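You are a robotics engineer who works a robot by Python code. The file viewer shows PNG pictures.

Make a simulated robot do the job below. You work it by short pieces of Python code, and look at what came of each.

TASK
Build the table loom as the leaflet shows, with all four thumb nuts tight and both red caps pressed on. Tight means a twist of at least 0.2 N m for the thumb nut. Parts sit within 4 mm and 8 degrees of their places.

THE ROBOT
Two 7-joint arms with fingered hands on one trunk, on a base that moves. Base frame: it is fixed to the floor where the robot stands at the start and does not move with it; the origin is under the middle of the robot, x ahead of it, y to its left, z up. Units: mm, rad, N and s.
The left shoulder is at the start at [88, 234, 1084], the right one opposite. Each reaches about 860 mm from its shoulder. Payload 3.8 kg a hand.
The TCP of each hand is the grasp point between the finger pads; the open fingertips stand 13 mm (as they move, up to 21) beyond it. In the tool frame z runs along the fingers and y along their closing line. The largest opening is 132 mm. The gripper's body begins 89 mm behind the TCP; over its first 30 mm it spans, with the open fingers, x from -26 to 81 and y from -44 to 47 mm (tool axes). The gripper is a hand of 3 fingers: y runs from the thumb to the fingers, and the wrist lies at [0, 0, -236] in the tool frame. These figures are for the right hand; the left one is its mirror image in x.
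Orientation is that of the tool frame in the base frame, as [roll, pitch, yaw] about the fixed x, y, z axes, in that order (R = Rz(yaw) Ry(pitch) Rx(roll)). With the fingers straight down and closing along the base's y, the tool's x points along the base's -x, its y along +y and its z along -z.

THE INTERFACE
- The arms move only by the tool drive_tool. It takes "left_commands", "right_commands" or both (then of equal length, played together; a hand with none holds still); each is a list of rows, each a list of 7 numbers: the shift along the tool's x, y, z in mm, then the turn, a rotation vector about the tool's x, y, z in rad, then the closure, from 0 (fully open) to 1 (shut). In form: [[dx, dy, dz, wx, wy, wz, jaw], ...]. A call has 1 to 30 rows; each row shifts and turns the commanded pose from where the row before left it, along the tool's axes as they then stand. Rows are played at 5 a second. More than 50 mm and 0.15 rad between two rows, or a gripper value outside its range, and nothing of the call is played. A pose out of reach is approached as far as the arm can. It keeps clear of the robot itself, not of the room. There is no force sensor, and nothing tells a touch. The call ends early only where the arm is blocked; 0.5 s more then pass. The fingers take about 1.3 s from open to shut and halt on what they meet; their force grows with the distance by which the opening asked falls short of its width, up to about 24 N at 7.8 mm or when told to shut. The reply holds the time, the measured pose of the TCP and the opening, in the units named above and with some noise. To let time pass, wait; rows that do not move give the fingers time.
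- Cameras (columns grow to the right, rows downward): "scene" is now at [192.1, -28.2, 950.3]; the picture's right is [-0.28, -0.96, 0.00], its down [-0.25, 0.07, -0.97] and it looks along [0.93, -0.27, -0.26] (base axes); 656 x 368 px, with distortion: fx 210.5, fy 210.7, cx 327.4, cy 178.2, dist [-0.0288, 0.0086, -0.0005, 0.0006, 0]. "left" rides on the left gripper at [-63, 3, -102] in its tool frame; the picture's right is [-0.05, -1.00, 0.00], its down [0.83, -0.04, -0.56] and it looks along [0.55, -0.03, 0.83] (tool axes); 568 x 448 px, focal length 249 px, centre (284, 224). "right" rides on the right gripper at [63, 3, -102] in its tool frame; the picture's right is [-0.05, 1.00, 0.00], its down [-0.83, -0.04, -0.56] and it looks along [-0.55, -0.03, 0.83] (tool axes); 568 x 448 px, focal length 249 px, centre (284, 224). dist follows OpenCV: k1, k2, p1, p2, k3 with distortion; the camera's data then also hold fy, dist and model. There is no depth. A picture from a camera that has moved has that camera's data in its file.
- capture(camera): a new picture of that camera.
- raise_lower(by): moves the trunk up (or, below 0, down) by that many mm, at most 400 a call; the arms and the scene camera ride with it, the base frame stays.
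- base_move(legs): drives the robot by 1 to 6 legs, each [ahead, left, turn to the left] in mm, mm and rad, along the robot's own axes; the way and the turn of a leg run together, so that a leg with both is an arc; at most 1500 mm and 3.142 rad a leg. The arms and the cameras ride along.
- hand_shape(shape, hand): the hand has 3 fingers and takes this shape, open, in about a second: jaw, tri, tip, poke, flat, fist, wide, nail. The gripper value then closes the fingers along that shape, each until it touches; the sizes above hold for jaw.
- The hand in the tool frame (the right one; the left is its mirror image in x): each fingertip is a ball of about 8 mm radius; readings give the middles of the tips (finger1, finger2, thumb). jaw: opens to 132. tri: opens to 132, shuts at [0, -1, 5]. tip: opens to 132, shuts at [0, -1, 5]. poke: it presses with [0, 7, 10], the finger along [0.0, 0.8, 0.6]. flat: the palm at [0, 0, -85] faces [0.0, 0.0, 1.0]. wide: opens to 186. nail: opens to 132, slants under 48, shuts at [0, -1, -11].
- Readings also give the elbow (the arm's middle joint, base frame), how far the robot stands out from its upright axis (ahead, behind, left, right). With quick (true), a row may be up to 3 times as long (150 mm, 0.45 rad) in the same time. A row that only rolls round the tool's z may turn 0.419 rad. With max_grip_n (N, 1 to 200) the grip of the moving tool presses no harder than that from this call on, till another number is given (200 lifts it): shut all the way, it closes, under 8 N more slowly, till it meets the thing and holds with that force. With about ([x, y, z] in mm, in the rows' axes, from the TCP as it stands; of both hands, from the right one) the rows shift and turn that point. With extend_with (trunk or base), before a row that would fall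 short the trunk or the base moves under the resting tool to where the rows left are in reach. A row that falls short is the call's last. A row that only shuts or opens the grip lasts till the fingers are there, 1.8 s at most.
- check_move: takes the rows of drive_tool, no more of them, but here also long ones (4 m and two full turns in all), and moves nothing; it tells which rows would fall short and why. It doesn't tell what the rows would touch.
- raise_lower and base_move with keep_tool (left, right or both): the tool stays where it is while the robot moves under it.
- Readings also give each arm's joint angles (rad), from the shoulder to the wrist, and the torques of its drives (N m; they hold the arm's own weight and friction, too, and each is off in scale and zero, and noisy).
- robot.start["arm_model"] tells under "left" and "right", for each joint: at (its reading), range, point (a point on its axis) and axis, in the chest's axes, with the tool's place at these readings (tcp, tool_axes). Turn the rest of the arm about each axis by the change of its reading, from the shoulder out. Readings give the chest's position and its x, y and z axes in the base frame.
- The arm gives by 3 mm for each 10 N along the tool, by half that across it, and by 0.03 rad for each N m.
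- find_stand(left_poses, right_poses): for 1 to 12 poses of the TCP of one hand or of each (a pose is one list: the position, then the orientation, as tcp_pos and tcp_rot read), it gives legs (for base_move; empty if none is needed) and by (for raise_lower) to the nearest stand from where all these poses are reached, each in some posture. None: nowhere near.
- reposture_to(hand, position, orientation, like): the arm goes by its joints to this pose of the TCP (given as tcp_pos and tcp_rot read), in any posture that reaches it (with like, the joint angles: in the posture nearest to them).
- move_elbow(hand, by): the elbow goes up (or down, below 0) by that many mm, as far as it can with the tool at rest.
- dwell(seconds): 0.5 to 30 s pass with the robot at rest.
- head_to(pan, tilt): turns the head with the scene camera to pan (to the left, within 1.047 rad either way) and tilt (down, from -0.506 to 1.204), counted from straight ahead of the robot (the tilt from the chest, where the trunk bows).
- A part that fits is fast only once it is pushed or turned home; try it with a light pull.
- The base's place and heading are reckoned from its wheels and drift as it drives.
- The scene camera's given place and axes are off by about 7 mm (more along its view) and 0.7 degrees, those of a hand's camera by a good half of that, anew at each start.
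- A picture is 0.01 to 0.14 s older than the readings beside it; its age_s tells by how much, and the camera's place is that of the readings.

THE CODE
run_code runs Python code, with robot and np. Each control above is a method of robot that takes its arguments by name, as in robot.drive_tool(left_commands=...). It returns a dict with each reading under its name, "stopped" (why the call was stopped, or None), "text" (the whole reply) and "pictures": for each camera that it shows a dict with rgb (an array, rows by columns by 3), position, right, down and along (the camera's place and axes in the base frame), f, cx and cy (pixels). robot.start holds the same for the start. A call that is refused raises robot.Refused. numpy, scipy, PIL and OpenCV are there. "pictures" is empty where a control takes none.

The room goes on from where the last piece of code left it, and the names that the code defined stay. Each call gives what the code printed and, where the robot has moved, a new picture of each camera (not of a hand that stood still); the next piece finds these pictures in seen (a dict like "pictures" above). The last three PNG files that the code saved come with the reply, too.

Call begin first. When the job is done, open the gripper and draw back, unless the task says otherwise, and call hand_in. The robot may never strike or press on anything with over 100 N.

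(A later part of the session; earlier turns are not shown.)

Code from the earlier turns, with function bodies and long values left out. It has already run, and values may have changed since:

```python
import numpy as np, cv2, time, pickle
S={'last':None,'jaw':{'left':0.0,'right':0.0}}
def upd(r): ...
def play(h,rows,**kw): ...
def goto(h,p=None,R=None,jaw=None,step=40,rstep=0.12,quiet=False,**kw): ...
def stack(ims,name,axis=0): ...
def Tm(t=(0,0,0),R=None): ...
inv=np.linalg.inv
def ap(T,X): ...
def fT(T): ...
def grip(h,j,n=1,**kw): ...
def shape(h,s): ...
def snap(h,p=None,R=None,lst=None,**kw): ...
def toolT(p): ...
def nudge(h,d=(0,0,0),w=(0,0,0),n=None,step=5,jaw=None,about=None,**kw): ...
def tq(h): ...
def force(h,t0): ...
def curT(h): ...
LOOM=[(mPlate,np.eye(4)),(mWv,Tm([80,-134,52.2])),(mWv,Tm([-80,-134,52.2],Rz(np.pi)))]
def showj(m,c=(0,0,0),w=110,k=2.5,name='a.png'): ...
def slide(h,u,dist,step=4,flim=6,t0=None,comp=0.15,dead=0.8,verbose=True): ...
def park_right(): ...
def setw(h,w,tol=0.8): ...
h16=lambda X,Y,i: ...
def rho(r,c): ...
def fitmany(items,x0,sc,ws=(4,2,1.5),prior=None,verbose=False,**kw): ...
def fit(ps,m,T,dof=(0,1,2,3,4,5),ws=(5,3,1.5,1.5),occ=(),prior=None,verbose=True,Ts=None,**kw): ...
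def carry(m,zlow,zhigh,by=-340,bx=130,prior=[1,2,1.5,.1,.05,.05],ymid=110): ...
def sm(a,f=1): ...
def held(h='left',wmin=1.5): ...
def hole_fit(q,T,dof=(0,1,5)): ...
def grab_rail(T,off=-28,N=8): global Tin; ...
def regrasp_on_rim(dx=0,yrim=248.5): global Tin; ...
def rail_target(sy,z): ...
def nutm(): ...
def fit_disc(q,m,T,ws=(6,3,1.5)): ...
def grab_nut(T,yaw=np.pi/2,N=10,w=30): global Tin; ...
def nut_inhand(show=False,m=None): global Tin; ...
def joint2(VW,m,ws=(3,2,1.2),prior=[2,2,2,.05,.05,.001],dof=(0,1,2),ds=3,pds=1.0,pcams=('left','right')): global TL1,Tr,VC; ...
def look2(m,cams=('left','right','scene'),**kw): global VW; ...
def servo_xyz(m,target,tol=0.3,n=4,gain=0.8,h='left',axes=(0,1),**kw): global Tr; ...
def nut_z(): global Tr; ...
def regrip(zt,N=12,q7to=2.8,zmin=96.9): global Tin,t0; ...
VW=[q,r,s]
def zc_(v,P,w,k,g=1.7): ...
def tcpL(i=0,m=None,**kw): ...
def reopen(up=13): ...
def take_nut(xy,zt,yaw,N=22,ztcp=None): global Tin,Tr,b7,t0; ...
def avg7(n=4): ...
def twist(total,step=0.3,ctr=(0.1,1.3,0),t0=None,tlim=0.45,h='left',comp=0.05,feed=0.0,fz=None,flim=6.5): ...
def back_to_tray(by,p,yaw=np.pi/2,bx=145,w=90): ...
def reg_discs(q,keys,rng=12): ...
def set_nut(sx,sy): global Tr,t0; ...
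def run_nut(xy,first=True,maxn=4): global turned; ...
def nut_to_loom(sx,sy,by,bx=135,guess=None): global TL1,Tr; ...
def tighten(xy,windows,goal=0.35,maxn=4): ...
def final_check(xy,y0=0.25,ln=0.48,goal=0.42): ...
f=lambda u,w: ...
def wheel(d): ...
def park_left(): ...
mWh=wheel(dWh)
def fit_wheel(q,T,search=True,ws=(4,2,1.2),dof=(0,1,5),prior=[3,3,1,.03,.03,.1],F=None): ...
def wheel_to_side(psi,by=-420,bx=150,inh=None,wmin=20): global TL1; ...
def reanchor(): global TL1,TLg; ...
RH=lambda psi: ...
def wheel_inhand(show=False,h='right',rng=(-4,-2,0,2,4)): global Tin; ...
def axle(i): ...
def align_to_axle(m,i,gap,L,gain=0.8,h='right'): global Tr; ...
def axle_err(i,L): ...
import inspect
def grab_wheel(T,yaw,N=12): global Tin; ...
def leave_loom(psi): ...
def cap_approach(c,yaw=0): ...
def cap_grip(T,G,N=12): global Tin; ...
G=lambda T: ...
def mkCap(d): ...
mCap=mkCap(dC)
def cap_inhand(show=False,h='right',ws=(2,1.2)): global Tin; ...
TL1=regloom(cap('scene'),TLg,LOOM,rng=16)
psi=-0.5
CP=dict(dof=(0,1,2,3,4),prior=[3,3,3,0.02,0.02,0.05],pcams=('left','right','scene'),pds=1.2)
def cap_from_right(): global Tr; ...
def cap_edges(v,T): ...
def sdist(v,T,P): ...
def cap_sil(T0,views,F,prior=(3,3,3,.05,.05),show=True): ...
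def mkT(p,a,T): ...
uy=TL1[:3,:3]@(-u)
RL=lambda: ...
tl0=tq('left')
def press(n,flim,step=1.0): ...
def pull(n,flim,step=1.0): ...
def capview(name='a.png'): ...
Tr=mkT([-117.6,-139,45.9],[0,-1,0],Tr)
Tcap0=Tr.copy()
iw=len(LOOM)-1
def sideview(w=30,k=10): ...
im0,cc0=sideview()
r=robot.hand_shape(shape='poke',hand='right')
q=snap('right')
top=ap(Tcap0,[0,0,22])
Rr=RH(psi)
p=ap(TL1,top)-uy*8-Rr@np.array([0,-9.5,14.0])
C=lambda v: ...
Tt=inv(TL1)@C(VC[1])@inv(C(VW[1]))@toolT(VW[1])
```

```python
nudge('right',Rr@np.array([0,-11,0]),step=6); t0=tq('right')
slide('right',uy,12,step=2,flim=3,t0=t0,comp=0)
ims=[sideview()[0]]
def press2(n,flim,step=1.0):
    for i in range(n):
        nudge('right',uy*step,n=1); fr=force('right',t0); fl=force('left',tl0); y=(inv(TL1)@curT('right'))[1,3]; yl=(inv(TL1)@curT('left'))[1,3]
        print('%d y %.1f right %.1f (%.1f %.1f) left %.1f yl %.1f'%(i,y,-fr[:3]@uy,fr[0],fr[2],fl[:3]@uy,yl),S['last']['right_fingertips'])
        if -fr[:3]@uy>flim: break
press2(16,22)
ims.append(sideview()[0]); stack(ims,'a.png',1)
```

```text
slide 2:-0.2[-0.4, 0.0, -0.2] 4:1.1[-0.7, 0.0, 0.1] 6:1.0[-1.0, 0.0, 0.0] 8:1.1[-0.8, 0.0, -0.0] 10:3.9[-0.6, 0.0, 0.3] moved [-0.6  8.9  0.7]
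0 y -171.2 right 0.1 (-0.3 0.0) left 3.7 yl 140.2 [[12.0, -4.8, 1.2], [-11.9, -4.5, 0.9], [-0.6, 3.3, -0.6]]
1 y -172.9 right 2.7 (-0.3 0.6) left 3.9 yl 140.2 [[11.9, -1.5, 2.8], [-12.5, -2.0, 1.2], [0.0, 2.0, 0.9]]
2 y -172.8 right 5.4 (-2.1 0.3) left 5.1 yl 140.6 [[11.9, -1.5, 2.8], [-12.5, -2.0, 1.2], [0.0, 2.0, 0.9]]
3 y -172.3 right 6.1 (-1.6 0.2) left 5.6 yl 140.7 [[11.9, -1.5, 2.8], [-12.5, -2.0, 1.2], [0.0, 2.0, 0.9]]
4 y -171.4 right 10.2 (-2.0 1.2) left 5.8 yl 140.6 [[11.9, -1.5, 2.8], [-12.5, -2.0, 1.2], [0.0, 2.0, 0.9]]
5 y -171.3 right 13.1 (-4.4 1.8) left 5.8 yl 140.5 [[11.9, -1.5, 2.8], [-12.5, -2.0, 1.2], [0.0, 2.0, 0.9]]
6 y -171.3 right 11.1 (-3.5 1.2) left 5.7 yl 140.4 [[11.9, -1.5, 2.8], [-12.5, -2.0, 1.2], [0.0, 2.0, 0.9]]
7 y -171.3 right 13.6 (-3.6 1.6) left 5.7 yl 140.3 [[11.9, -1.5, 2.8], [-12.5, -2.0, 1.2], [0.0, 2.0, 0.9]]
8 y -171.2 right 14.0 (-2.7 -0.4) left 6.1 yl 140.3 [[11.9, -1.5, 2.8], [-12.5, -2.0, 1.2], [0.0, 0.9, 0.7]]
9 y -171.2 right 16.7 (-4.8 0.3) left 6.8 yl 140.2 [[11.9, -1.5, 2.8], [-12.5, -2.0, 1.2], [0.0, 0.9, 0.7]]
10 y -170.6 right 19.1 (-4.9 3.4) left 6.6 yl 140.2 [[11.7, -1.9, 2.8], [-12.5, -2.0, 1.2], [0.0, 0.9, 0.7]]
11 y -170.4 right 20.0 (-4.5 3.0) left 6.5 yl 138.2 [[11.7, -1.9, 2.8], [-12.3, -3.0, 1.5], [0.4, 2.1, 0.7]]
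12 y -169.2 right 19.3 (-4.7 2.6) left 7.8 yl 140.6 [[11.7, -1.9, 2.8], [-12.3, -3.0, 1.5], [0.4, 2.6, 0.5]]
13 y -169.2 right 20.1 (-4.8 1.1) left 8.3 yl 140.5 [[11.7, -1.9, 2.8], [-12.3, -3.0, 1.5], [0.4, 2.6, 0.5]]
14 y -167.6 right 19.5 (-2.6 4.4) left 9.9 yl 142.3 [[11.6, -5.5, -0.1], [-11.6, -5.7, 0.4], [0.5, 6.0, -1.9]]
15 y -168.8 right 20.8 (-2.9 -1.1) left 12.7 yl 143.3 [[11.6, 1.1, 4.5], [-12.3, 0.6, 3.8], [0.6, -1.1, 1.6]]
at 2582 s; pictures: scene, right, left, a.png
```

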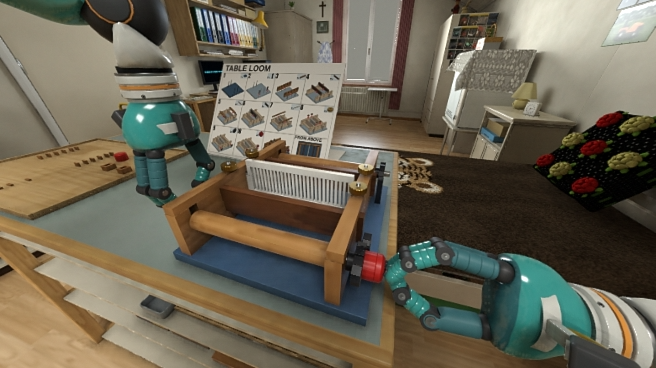

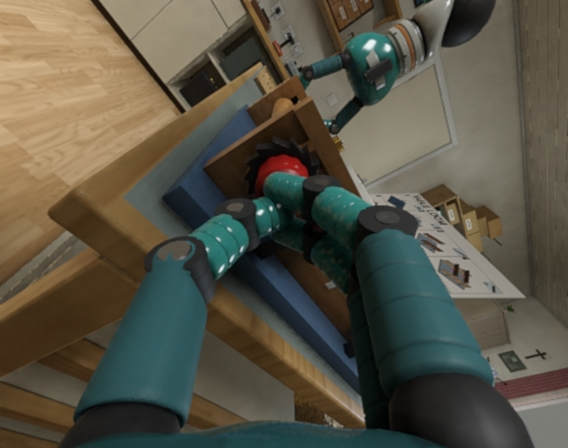

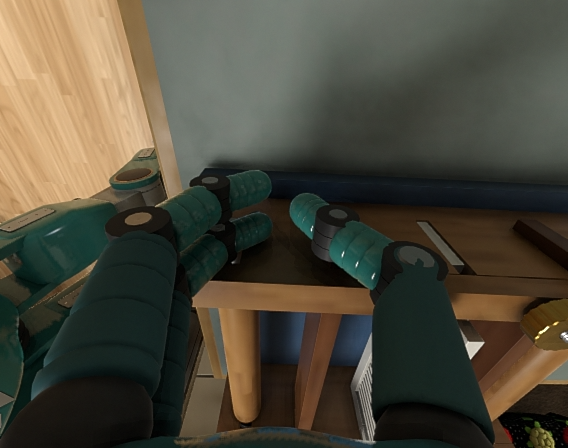

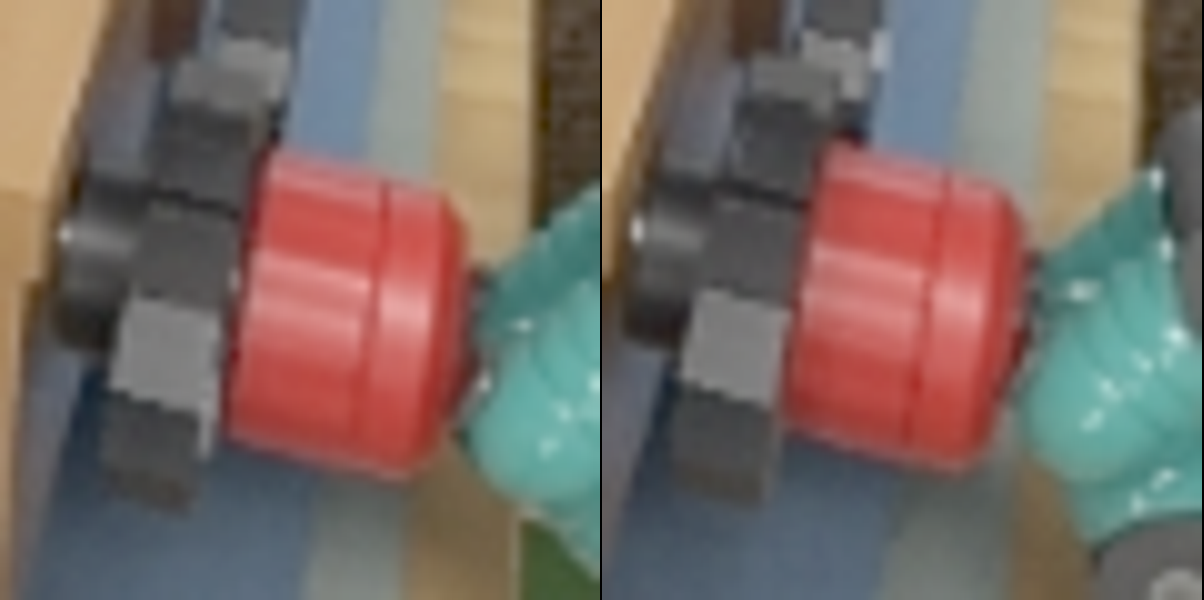

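```python
for i in range(4):
    nudge('right',-uy*3,n=1); print(force('right',t0).round(1)[:3],force('left',tl0).round(1)[:3])
nudge('right',-uy*22,step=8)
look2(None,ws=(4,2,1.5)); Tr=mkT([-117.6,-137,45.9],[0,-1,0],Tr)
joint2(VW,mCap,ws=(3,2,1.2),**dict(CP,pcams=('scene',),dof=(2,),prior=[3,3,3,1,1,1])); axle_err(8,0)
Tw_=fit(VC[1:],mWh,TL1@LOOM[iw][1],dof=(2,5),prior=[1,1,3,1,1,.2],ws=(2.5,1.2),ds=1.2,occ=[(mCap,TL1@Tr)]); print(fT(inv(TL1)@Tw_))
stack([im0,sideview()[0]],'a.png',1)
```

```text
[  0.3 -15.4   3.5] [ 3.1 12.7  0.8]
[-0.6 -9.3 -1.5] [ 2.9 11.7  0.4]
[-1.1 -8.  -1.6] [ 2.5 11.4  1.2]
[-0.6 -2.6 -1.8] [ 2.5 10.4  0.8]
loom [ 615.4 -254.4] -0.0277 inl 0.77
part [-117.60 -136.73 45.90 | 1.5355 0.3895 -0.3895] sd [0.11] loom [ 615.4 -254.3] -0.0277 inl 0.80
   tip-axle x 0.19 z -0.38 gap -10.63 axis [ 0. -1. -0.]
fit [494.15 -387.55 863.00 | 1.5585 0.2448 -0.2799] n 414 inl 0.80 sd [0.096 0.005]
[-117.47 -136.54 45.60 | 1.5539 0.2662 -0.2582]
at 2586 s; pictures: scene, right, a.png
```

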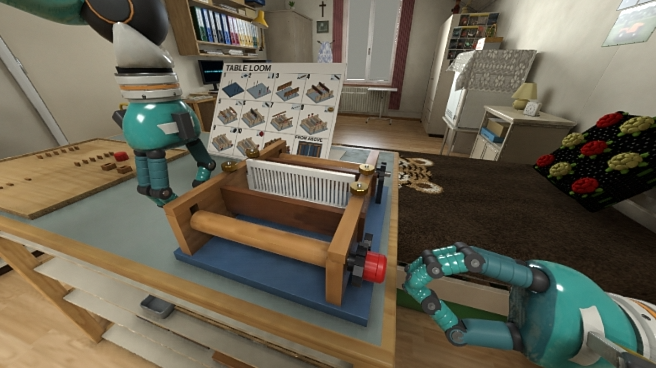

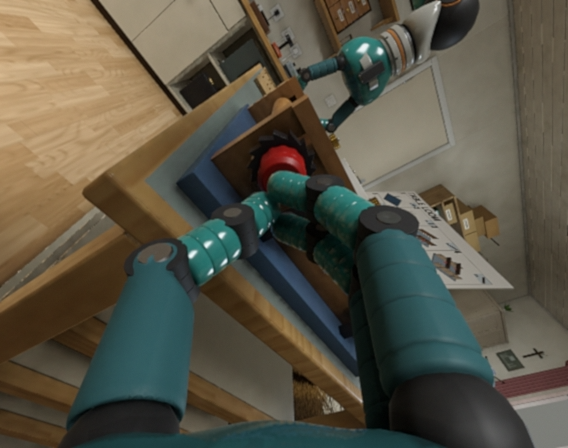

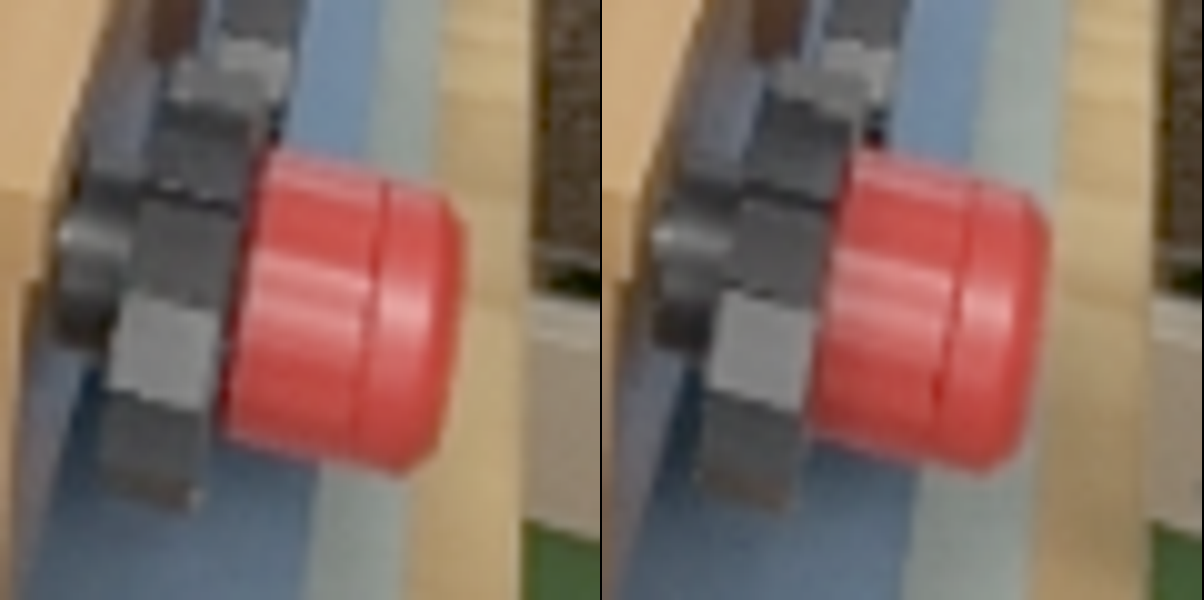

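```python
Tcap1=Tr.copy(); E,u=axle(8); uy=TL1[:3,:3]@(-u)
nudge('left',uy*5,step=2); print(force('left',tl0).round(1)); tl0=tq('left')
setw('right',42); Rr=RH(psi)
def cap_regrip(Tcap,Rr,N=10):
    global t0
    want=np.array([0,1.3,19.0]); p=ap(TL1,Tcap[:3,3])-Rr@want
    goto('right',p-uy*26,Rr,step=8,quiet=True)
    look2(None,ws=(3,1.5)); C=lambda v:Tm(v['position'],np.c_[v['right'],v['down'],v['along']])
    Tt=inv(TL1)@C(VC[1])@inv(C(VW[1]))@toolT(VW[1]); e=ap(inv(Tt),Tcap[:3,3])-want; print('err in tool',e.round(1))
    nudge('right',Rr@[e[0],e[1],0],n=1); t0=tq('right'); slide('right',uy,e[2],step=4,flim=4,t0=t0,comp=0)
    grip('right',1.0,n=1,max_grip_n=N); print(force('right',t0).round(1))
cap_regrip(Tcap1,Rr); capview()
```

```text
[ 0.4  1.1  0.4 -0.1 -0.   0. ]
setw 41.7 [[12.4, 28.1, 5.2], [-12.0, 28.9, 5.1], [0.2, -29.7, 4.0]]
loom [ 615.4 -254.5] -0.0275 inl 0.76
err in tool [-0.5 -0.2 26.4]
slide 4:1.2[-0.1, 0.0, -0.0] 8:1.9[-0.6, 0.0, -0.0] 12:2.1[-0.7, 0.0, 0.6] 16:1.7[-0.8, 0.0, 0.1] 20:2.2[-0.2, 0.0, 0.5] 24:2.2[-0.4, 0.0, -0.1] 26:2.4[-0.9, 0.0, 0.3] moved [ 1.2 27.7  0.7]
grip right 1.0 w 20.6 [[11.6, 17.9, 5.1], [-12.0, 19.1, 5.0], [-0.2, -18.7, 4.4]] 
[-0.6 -1.3  0.2 -0.   0.   0. ]
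at 2597 s; pictures: scene, right, a.png
```

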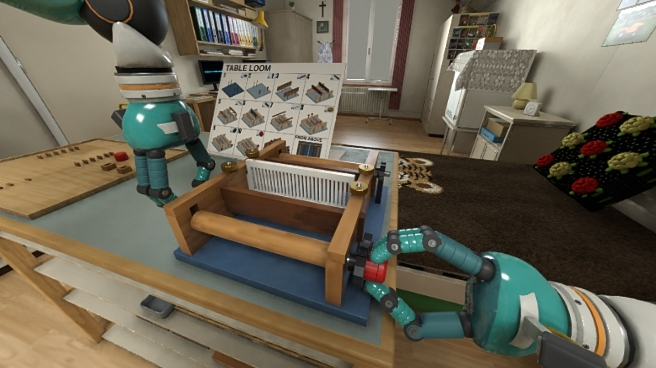

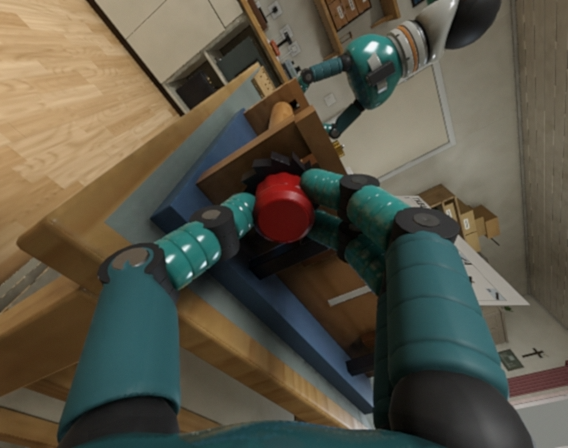

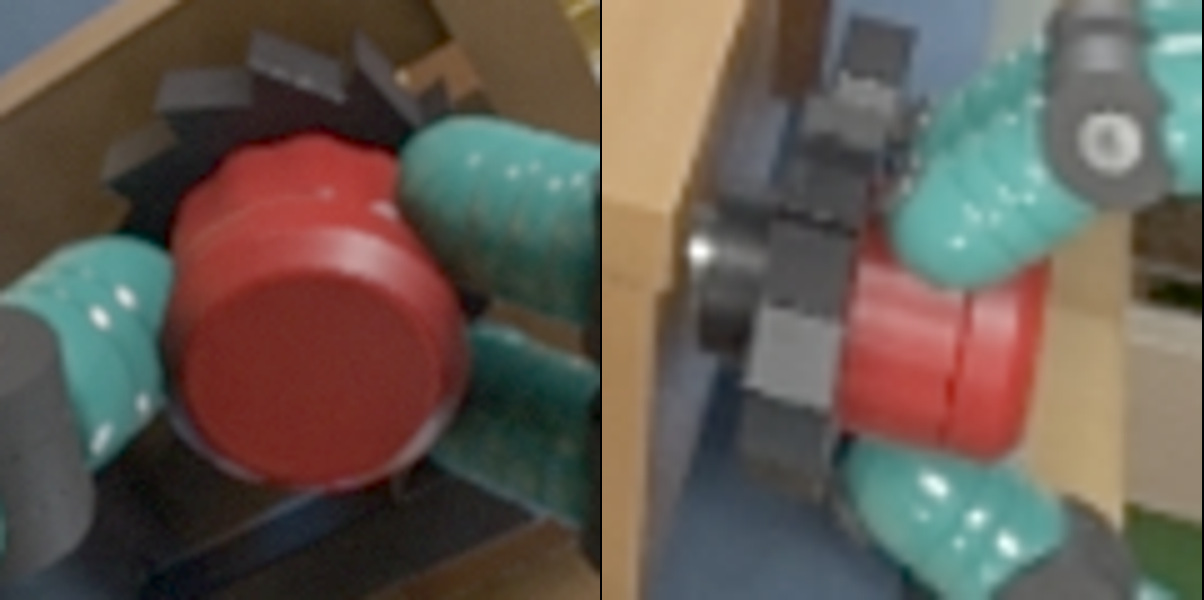

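```python
ims=[sideview()[0]]; pull(9,6.5); ims.append(sideview()[0]); stack(ims,'a.png',1)
```

```text
0 y -154.1 right -0.5 (-0.7 -0.4) left -0.0 w 21.3
1 y -154.3 right -1.3 (-1.4 -0.1) left -0.7 w 21.1
2 y -154.0 right -4.9 (0.4 -1.0) left -1.1 w 20.9
3 y -154.0 right -5.0 (0.9 -0.8) left -1.2 w 20.9
4 y -159.8 right 0.6 (0.3 -0.2) left -0.1 w 20.8
5 y -160.8 right 0.6 (0.1 -0.5) left -0.0 w 20.8
6 y -160.0 right 0.1 (0.1 -0.1) left -0.3 w 20.8
7 y -163.0 right 0.0 (0.3 -0.4) left -0.6 w 20.8
8 y -163.1 right 1.3 (-0.2 -0.3) left -0.3 w 20.8
at 2601 s; pictures: scene, right, a.png
```

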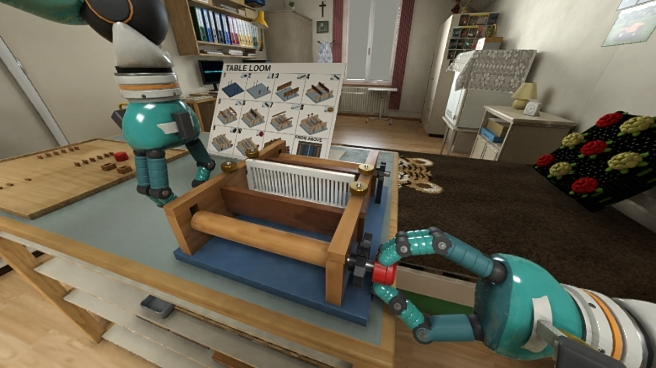

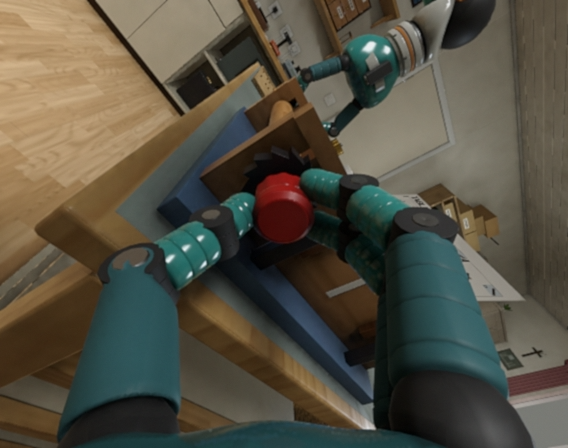

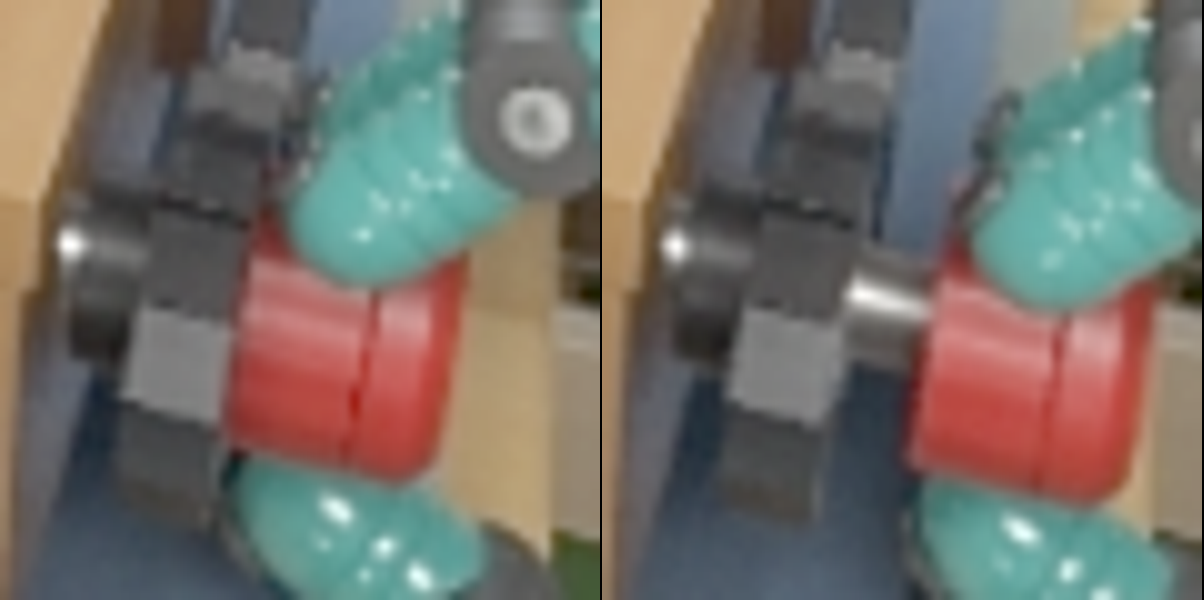

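```python
slide('left',-uy,8,step=1.0,flim=5.0,t0=tl0,comp=0)
grip('right',1.0,n=1,max_grip_n=18)
press(18,14); stack([sideview()[0]],'a.png',1)
```

```text
slide 1:2.0[0.3, -0.0, 2.1] 2:2.0[-0.4, 0.0, -0.2] 3:4.1[1.0, -0.0, 0.2] 4:6.1[1.1, -0.0, 0.0] moved [ 1.4  0.2 -1.7]
grip right 1.0 w 0.5 [[11.9, 16.9, 8.9], [-12.4, 20.7, 8.6], [0.4, -21.6, 8.0]] 
0 y -161.9 right 3.9 (-3.0 2.5) left 5.9 w 0.1
1 y -161.3 right 4.8 (-4.5 4.1) left 6.3 w 0.2
2 y -160.3 right 5.9 (-5.3 4.7) left 6.2 w 0.4
3 y -159.9 right 5.8 (-5.0 4.7) left 5.9 w 0.9
4 y -159.5 right 5.4 (-4.9 4.5) left 6.1 w 0.9
5 y -159.0 right 7.5 (-7.0 6.4) left 6.6 w 1.3
6 y -156.6 right 6.9 (-6.8 5.0) left 6.5 w 1.3
7 y -156.9 right 8.4 (-7.2 5.2) left 6.3 w 1.4
8 y -155.8 right 9.6 (-7.1 6.8) left 6.8 w 1.2
9 y -155.8 right 10.5 (-9.9 5.5) left 6.6 w 1.2
10 y -155.6 right 12.7 (-12.7 7.8) left 7.0 w 1.3
11 y -155.5 right 14.3 (-12.3 8.6) left 7.1 w 1.3
at 2609 s; pictures: scene, right, a.png
```

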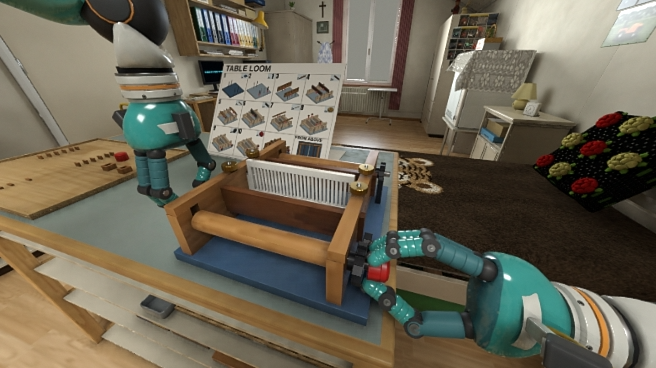

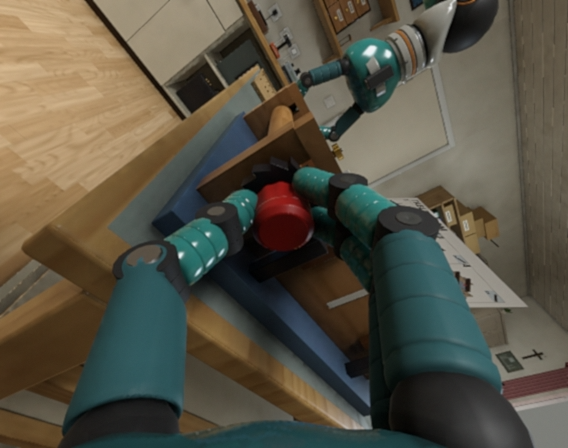

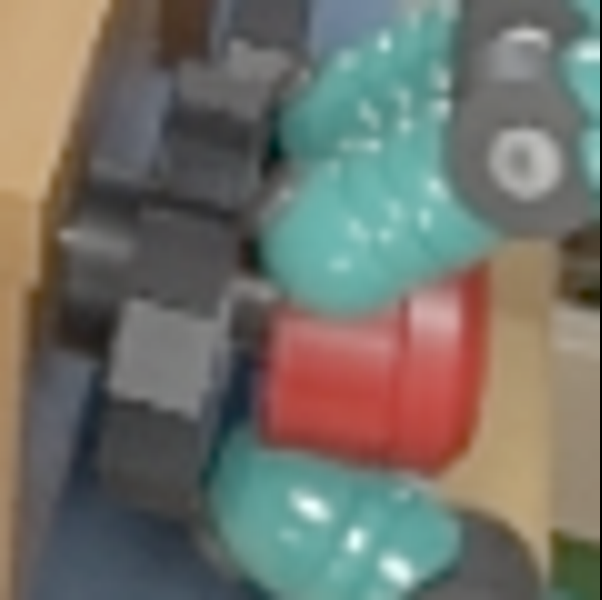

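```python
pull(4,-7.0)
grip('right',1.0,n=2,max_grip_n=8); print(force('right',t0).round(1)); capview()
```

```text
0 y -155.5 right 9.0 (-9.2 7.1) left 6.6 w 1.3
1 y -155.6 right 6.6 (-8.9 6.7) left 6.6 w 1.5
grip right 1.0 w 1.7 [[11.4, 15.3, 8.0], [-11.9, 20.0, 9.3], [0.4, -19.3, 6.5]] 
[-10.3  -8.3   7.3  -0.   -0.    0. ]
at 2610 s; pictures: scene, a.png
```

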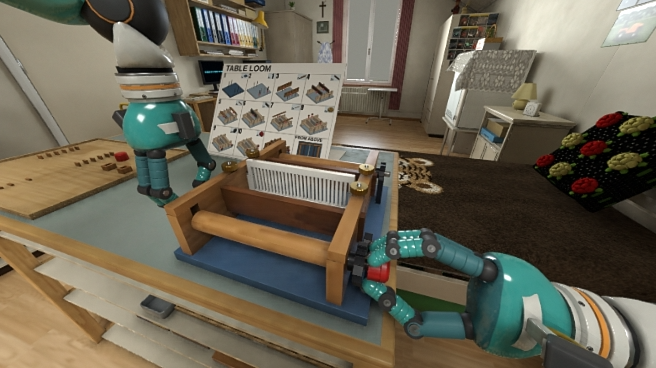

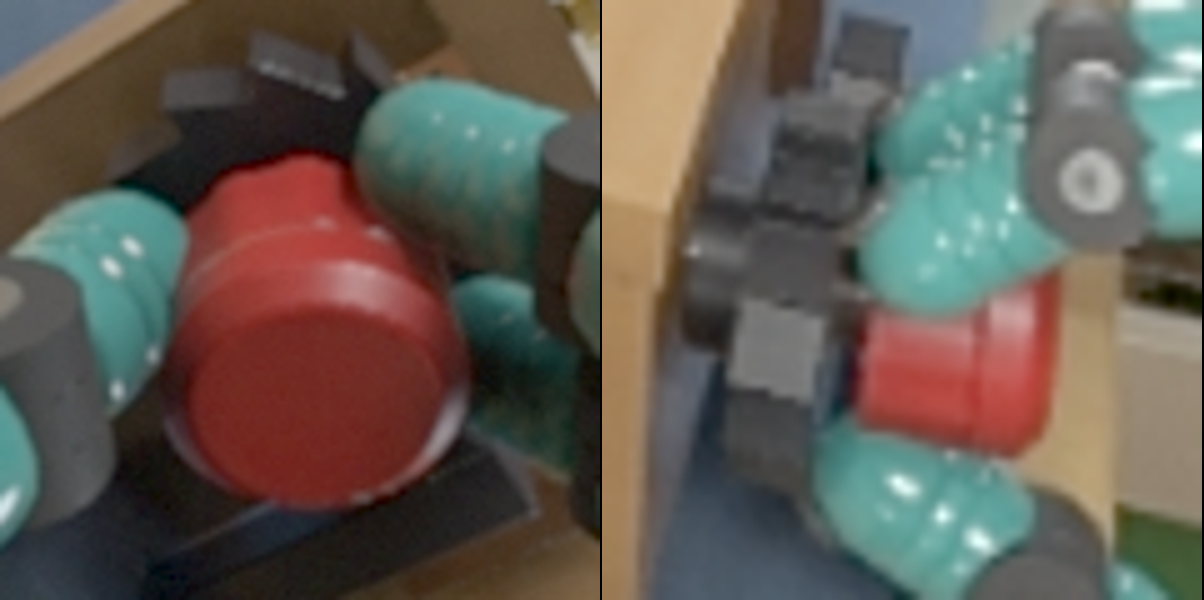

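```python
nudge('right',-uy*2,n=1); print(force('right',t0).round(1))
for w in (10,16,20,24,27):
    play('right',[[0,0,0,0,0,0,1-w/132]]*2); print(w,force('right',t0).round(1)[:3],S['last']['right_gripper_width'],S['last']['right_fingertips'],(inv(TL1)@curT('right'))[:3,3].round(1))
capview()
```

```text
[-9.2 -3.   6.2 -0.  -0.   0. ]
10 [-6.3 -2.   3.8] 13.6 [[12.8, 16.0, 5.6], [-12.2, 20.9, 6.4], [-0.6, -20.1, 5.8]] [-121.1 -153.9   46.4]
16 [-4.7 -0.8  2.7] 17.7 [[11.8, 16.9, 6.0], [-12.3, 21.9, 6.5], [-0.4, -20.8, 5.0]] [-120.4 -154.1   46. ]
20 [-3.7 -1.6  1.8] 19.0 [[12.8, 17.8, 6.1], [-12.3, 21.9, 6.5], [-0.4, -20.8, 5.0]] [-121.1 -154.6   45.5]
24 [-0.7 -0.7  0. ] 23.7 [[11.9, 18.9, 5.7], [-12.3, 21.9, 6.5], [0.6, -22.4, 3.7]] [-118.3 -155.    46.2]
27 [-0.2 -1.5  0.2] 25.1 [[11.9, 21.4, 5.8], [-12.0, 21.6, 5.3], [0.0, -22.8, 3.7]] [-118.4 -155.1   46.3]
at 2615 s; pictures: scene, right, a.png
```

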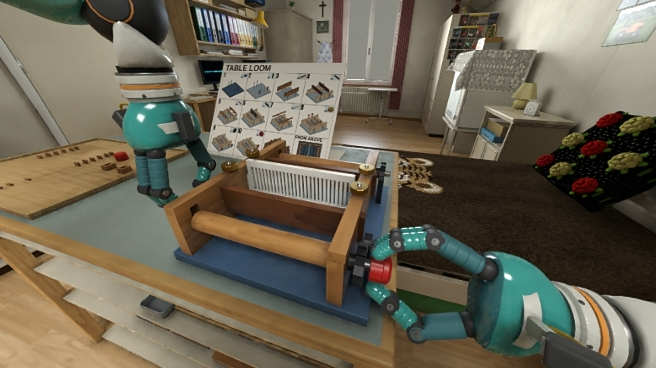

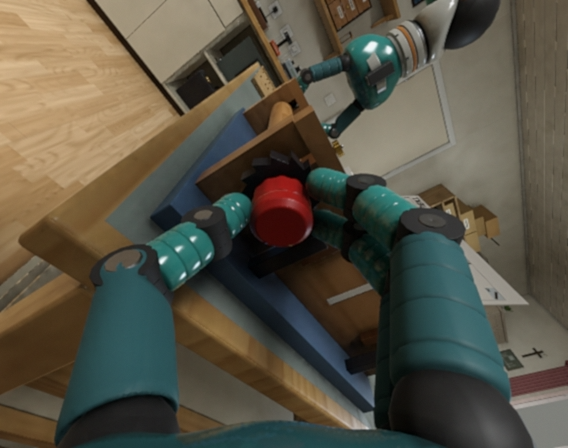

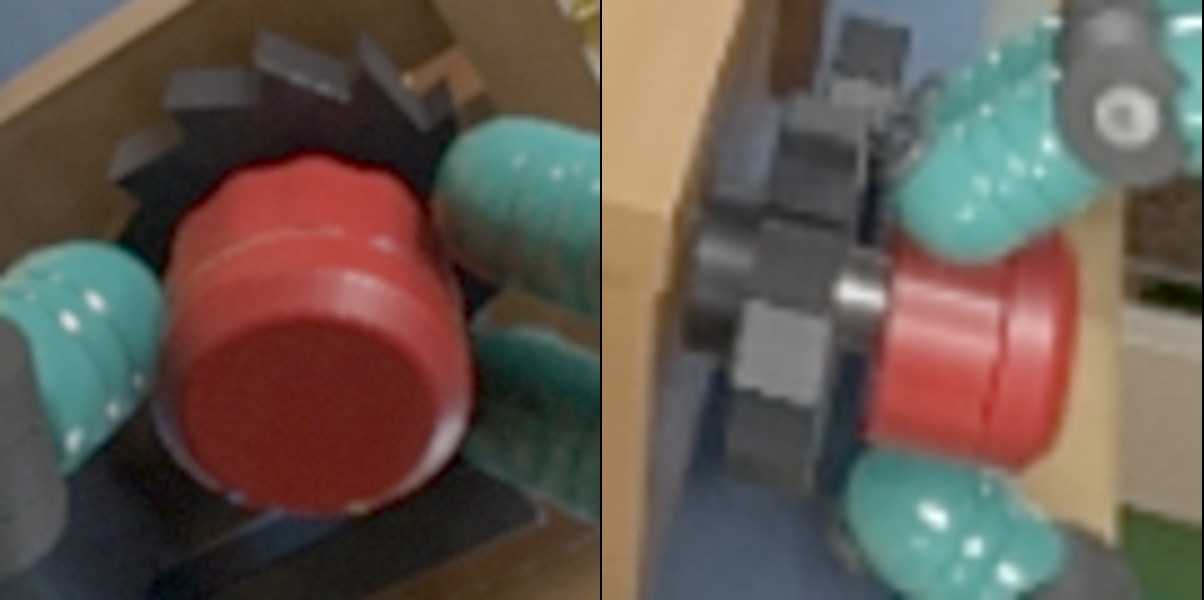

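```python
nudge('right',Rr@np.array([-1.2,0,0]),n=1)
play('right',[[0,0,0,0,0,0,1-w/132] for w in (23,20,19)],) if False else None
grip('right',1.0,n=1,max_grip_n=6); print(force('right',t0).round(1)[:3])
press(8,4.5); capview()
```

```text
grip right 1.0 w 11.1 [[11.7, 17.0, 7.7], [-13.1, 18.4, 7.8], [0.7, -21.5, 5.5]] 
[-1.  -2.9  1.8]
0 y -156.6 right 5.0 (-1.0 4.4) left 6.3 w 2.8
at 2617 s; pictures: scene, right, a.png
```

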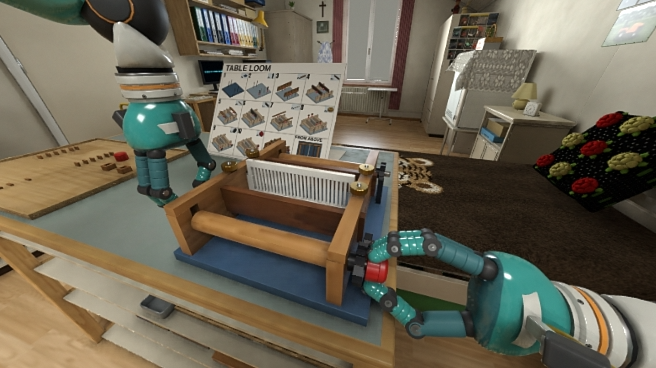

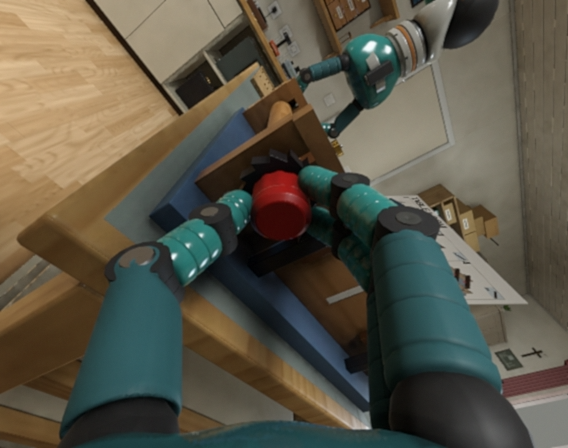

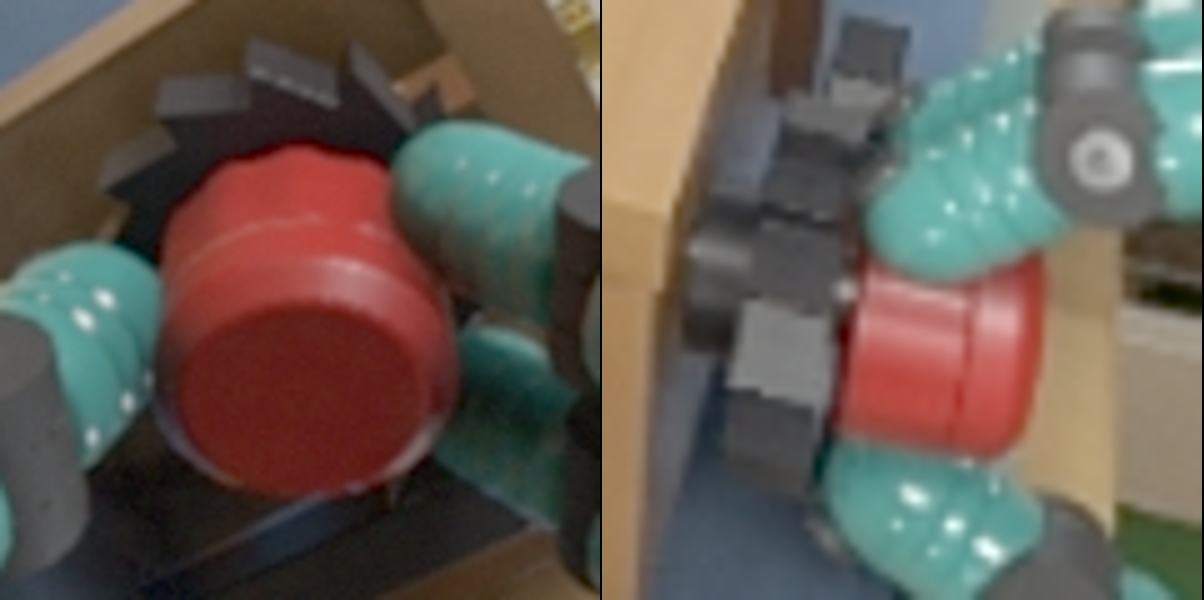

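```python
play('right',[[0,0,0,0,0,0,1-42/132]]*4); print(force('right',t0).round(1)[:3],S['last']['right_gripper_width']); capview()
```

```text
[-0.3 -1.4  0.3] 41.0
at 2618 s; pictures: scene, right, a.png
```

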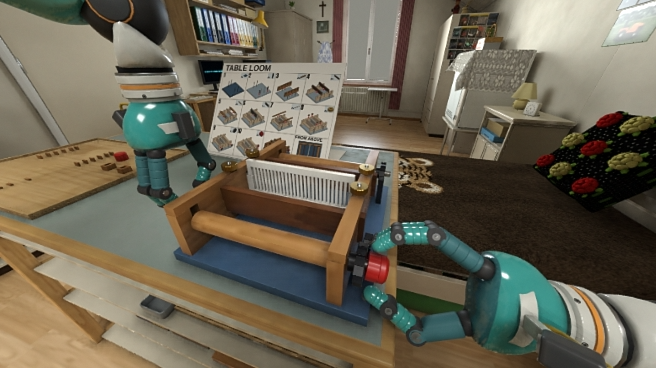

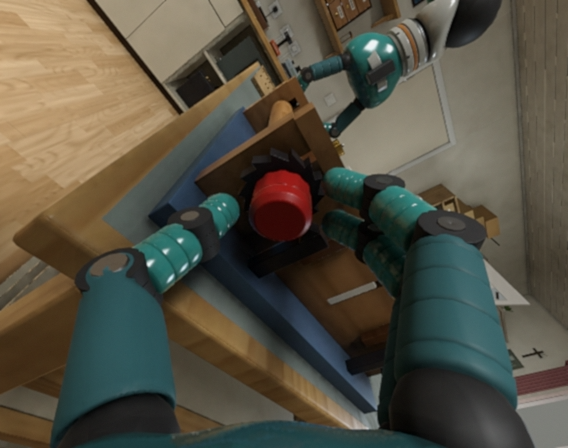

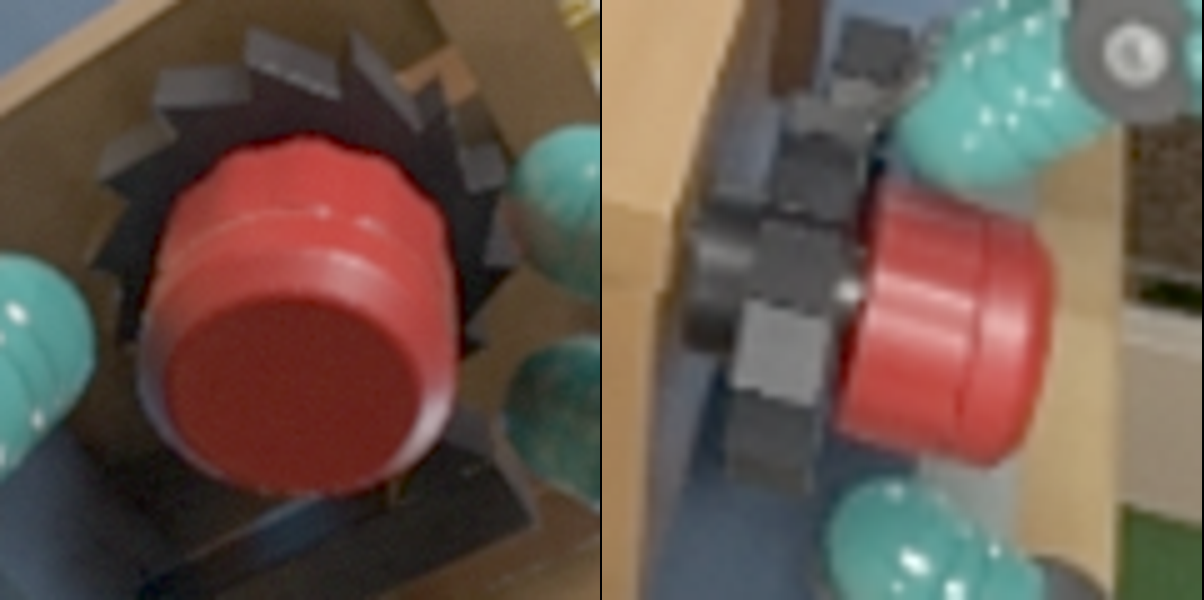

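```python
nudge('right',-uy*28,step=10); grip('right',1.0,n=1,max_grip_n=200); t0=tq('right')
im_a=sideview()[0]
slide('right',uy,16,step=2,flim=4,t0=t0,comp=0)
im_b=sideview()[0]
press2(12,17.5)
stack([im_a,im_b,sideview()[0]],'a.png',1)
```

```text
grip right 1.0 w 0.0 [[11.6, 5.9, 6.1], [-11.4, 7.7, 5.2], [0.5, -5.8, 4.8]] 
slide 2:0.4[-0.4, 0.0, -0.5] 4:1.2[-0.7, 0.0, -0.1] 6:0.0[-0.3, 0.0, 0.1] 8:3.5[-0.3, 0.0, 0.7] 10:6.3[-0.8, 0.0, 0.7] moved [-0.1  7.3 -0.3]
0 y -172.2 right 3.9 (-0.7 -0.4) left 6.6 yl 139.7 [[11.9, 2.3, 4.1], [-11.9, 3.7, 2.5], [-0.4, 3.3, 0.0]]
1 y -172.5 right 6.6 (-3.0 -2.1) left 6.8 yl 139.7 [[11.7, 3.9, 4.7], [-12.2, 7.6, 5.6], [-0.1, 5.4, -2.3]]
2 y -173.4 right 13.7 (-7.2 -3.4) left 7.3 yl 139.5 [[12.0, 6.3, 5.2], [-11.3, 10.1, 6.0], [0.7, 5.3, -4.0]]
3 y -174.6 right 12.8 (-6.3 -3.5) left 7.4 yl 139.3 [[11.8, 8.1, 6.1], [-12.1, 11.2, 5.4], [0.7, 5.3, -4.0]]
4 y -175.0 right 17.8 (-7.3 -2.2) left 8.0 yl 139.3 [[11.6, 8.8, 7.1], [-11.6, 11.0, 6.8], [0.7, 5.3, -4.0]]
at 2627 s; pictures: scene, right, a.png
```

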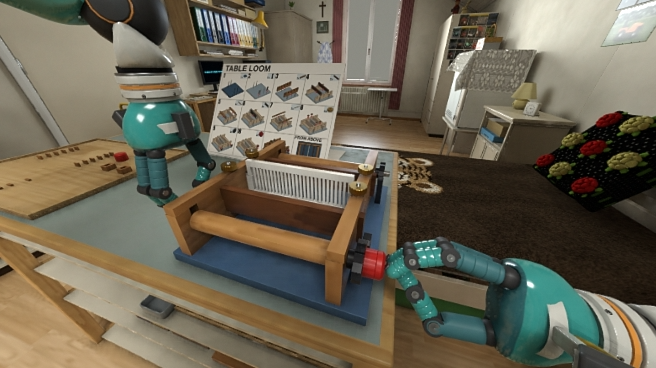

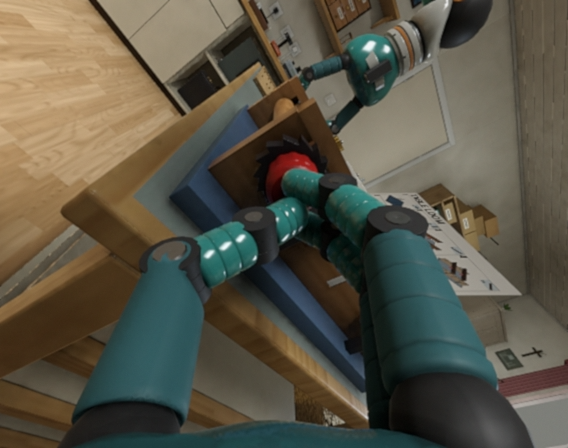

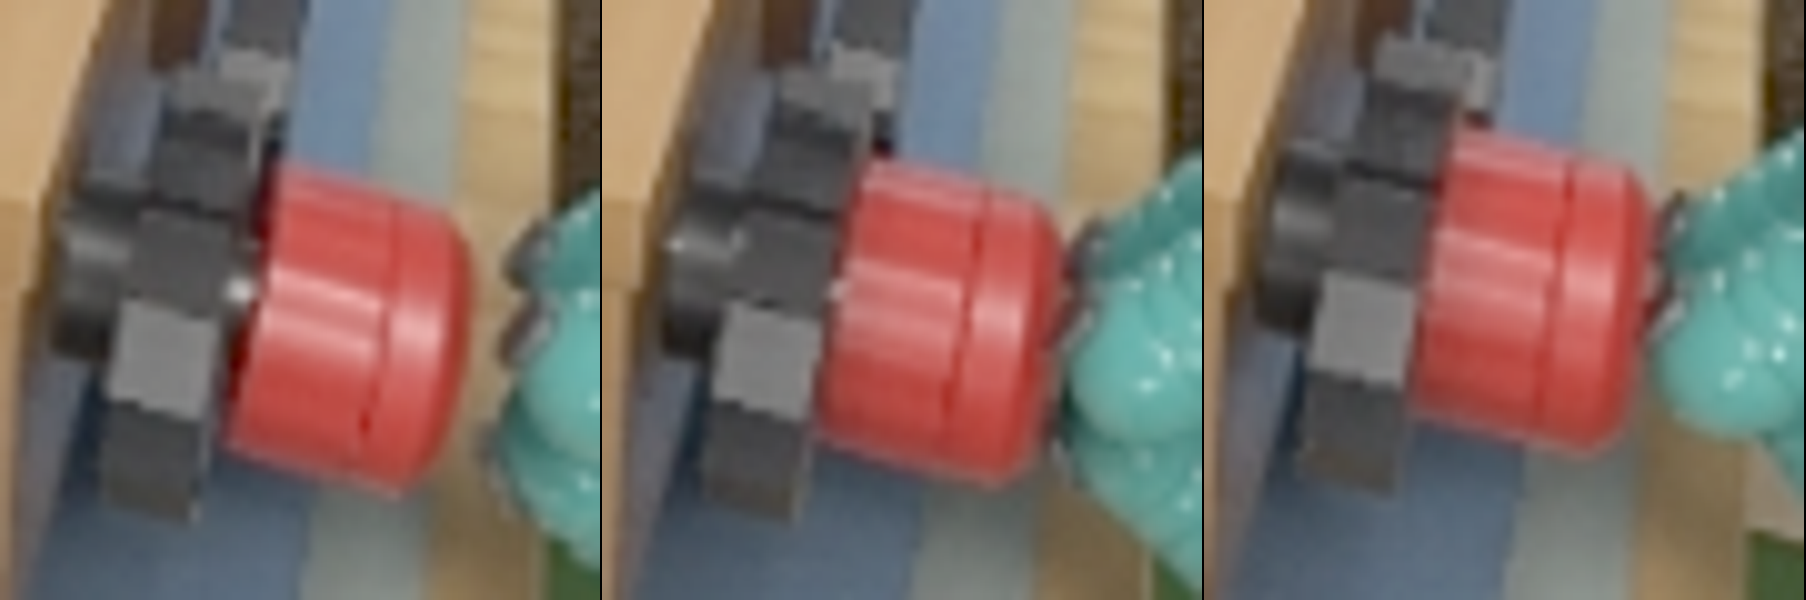

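```python
nudge('right',-uy*12,step=4); nudge('right',-uy*20,step=10); setw('right',42)
look2(None,ws=(4,2,1.5)); Tr=mkT([-117.6,-137,45.9],[0,-1,0],Tr)
joint2(VW,mCap,ws=(3,2,1.2),**dict(CP,pcams=('right','scene'))); axle_err(8,0)
Tw_=fit(VC[1:],mWh,TL1@LOOM[iw][1],dof=(0,1,2,5),prior=[3,3,3,1,1,.2],ws=(3,2,1.2),ds=1.2,occ=[(mCap,TL1@Tr)]); print(fT(inv(TL1)@Tw_))
stack([im_a,sideview()[0]],'a.png',1); showj(mCap,(0,0,0),45,5,name='b.png')
```

```text
setw 42.5 [[11.7, 29.3, 5.2], [-11.7, 28.4, 5.3], [-0.2, -29.4, 4.0]]
loom [ 615.4 -254.6] -0.0260 inl 0.77
part [-117.51 -136.90 46.64 | 1.5533 0.4122 -0.3687] sd [0.147 0.12  0.105 0.007 0.006] loom [ 615.4 -254.6] -0.0258 inl 0.79
   tip-axle x 0.28 z 0.37 gap -10.47 axis [ 0.022 -0.999 -0.024]
fit [494.91 -388.06 862.95 | 1.5573 0.2543 -0.2864] n 491 inl 0.79 sd [0.106 0.09  0.087 0.005]
[-116.99 -136.50 45.55 | 1.5529 0.2742 -0.2662]
at 2631 s; pictures: scene, right, a.png, b.png
```

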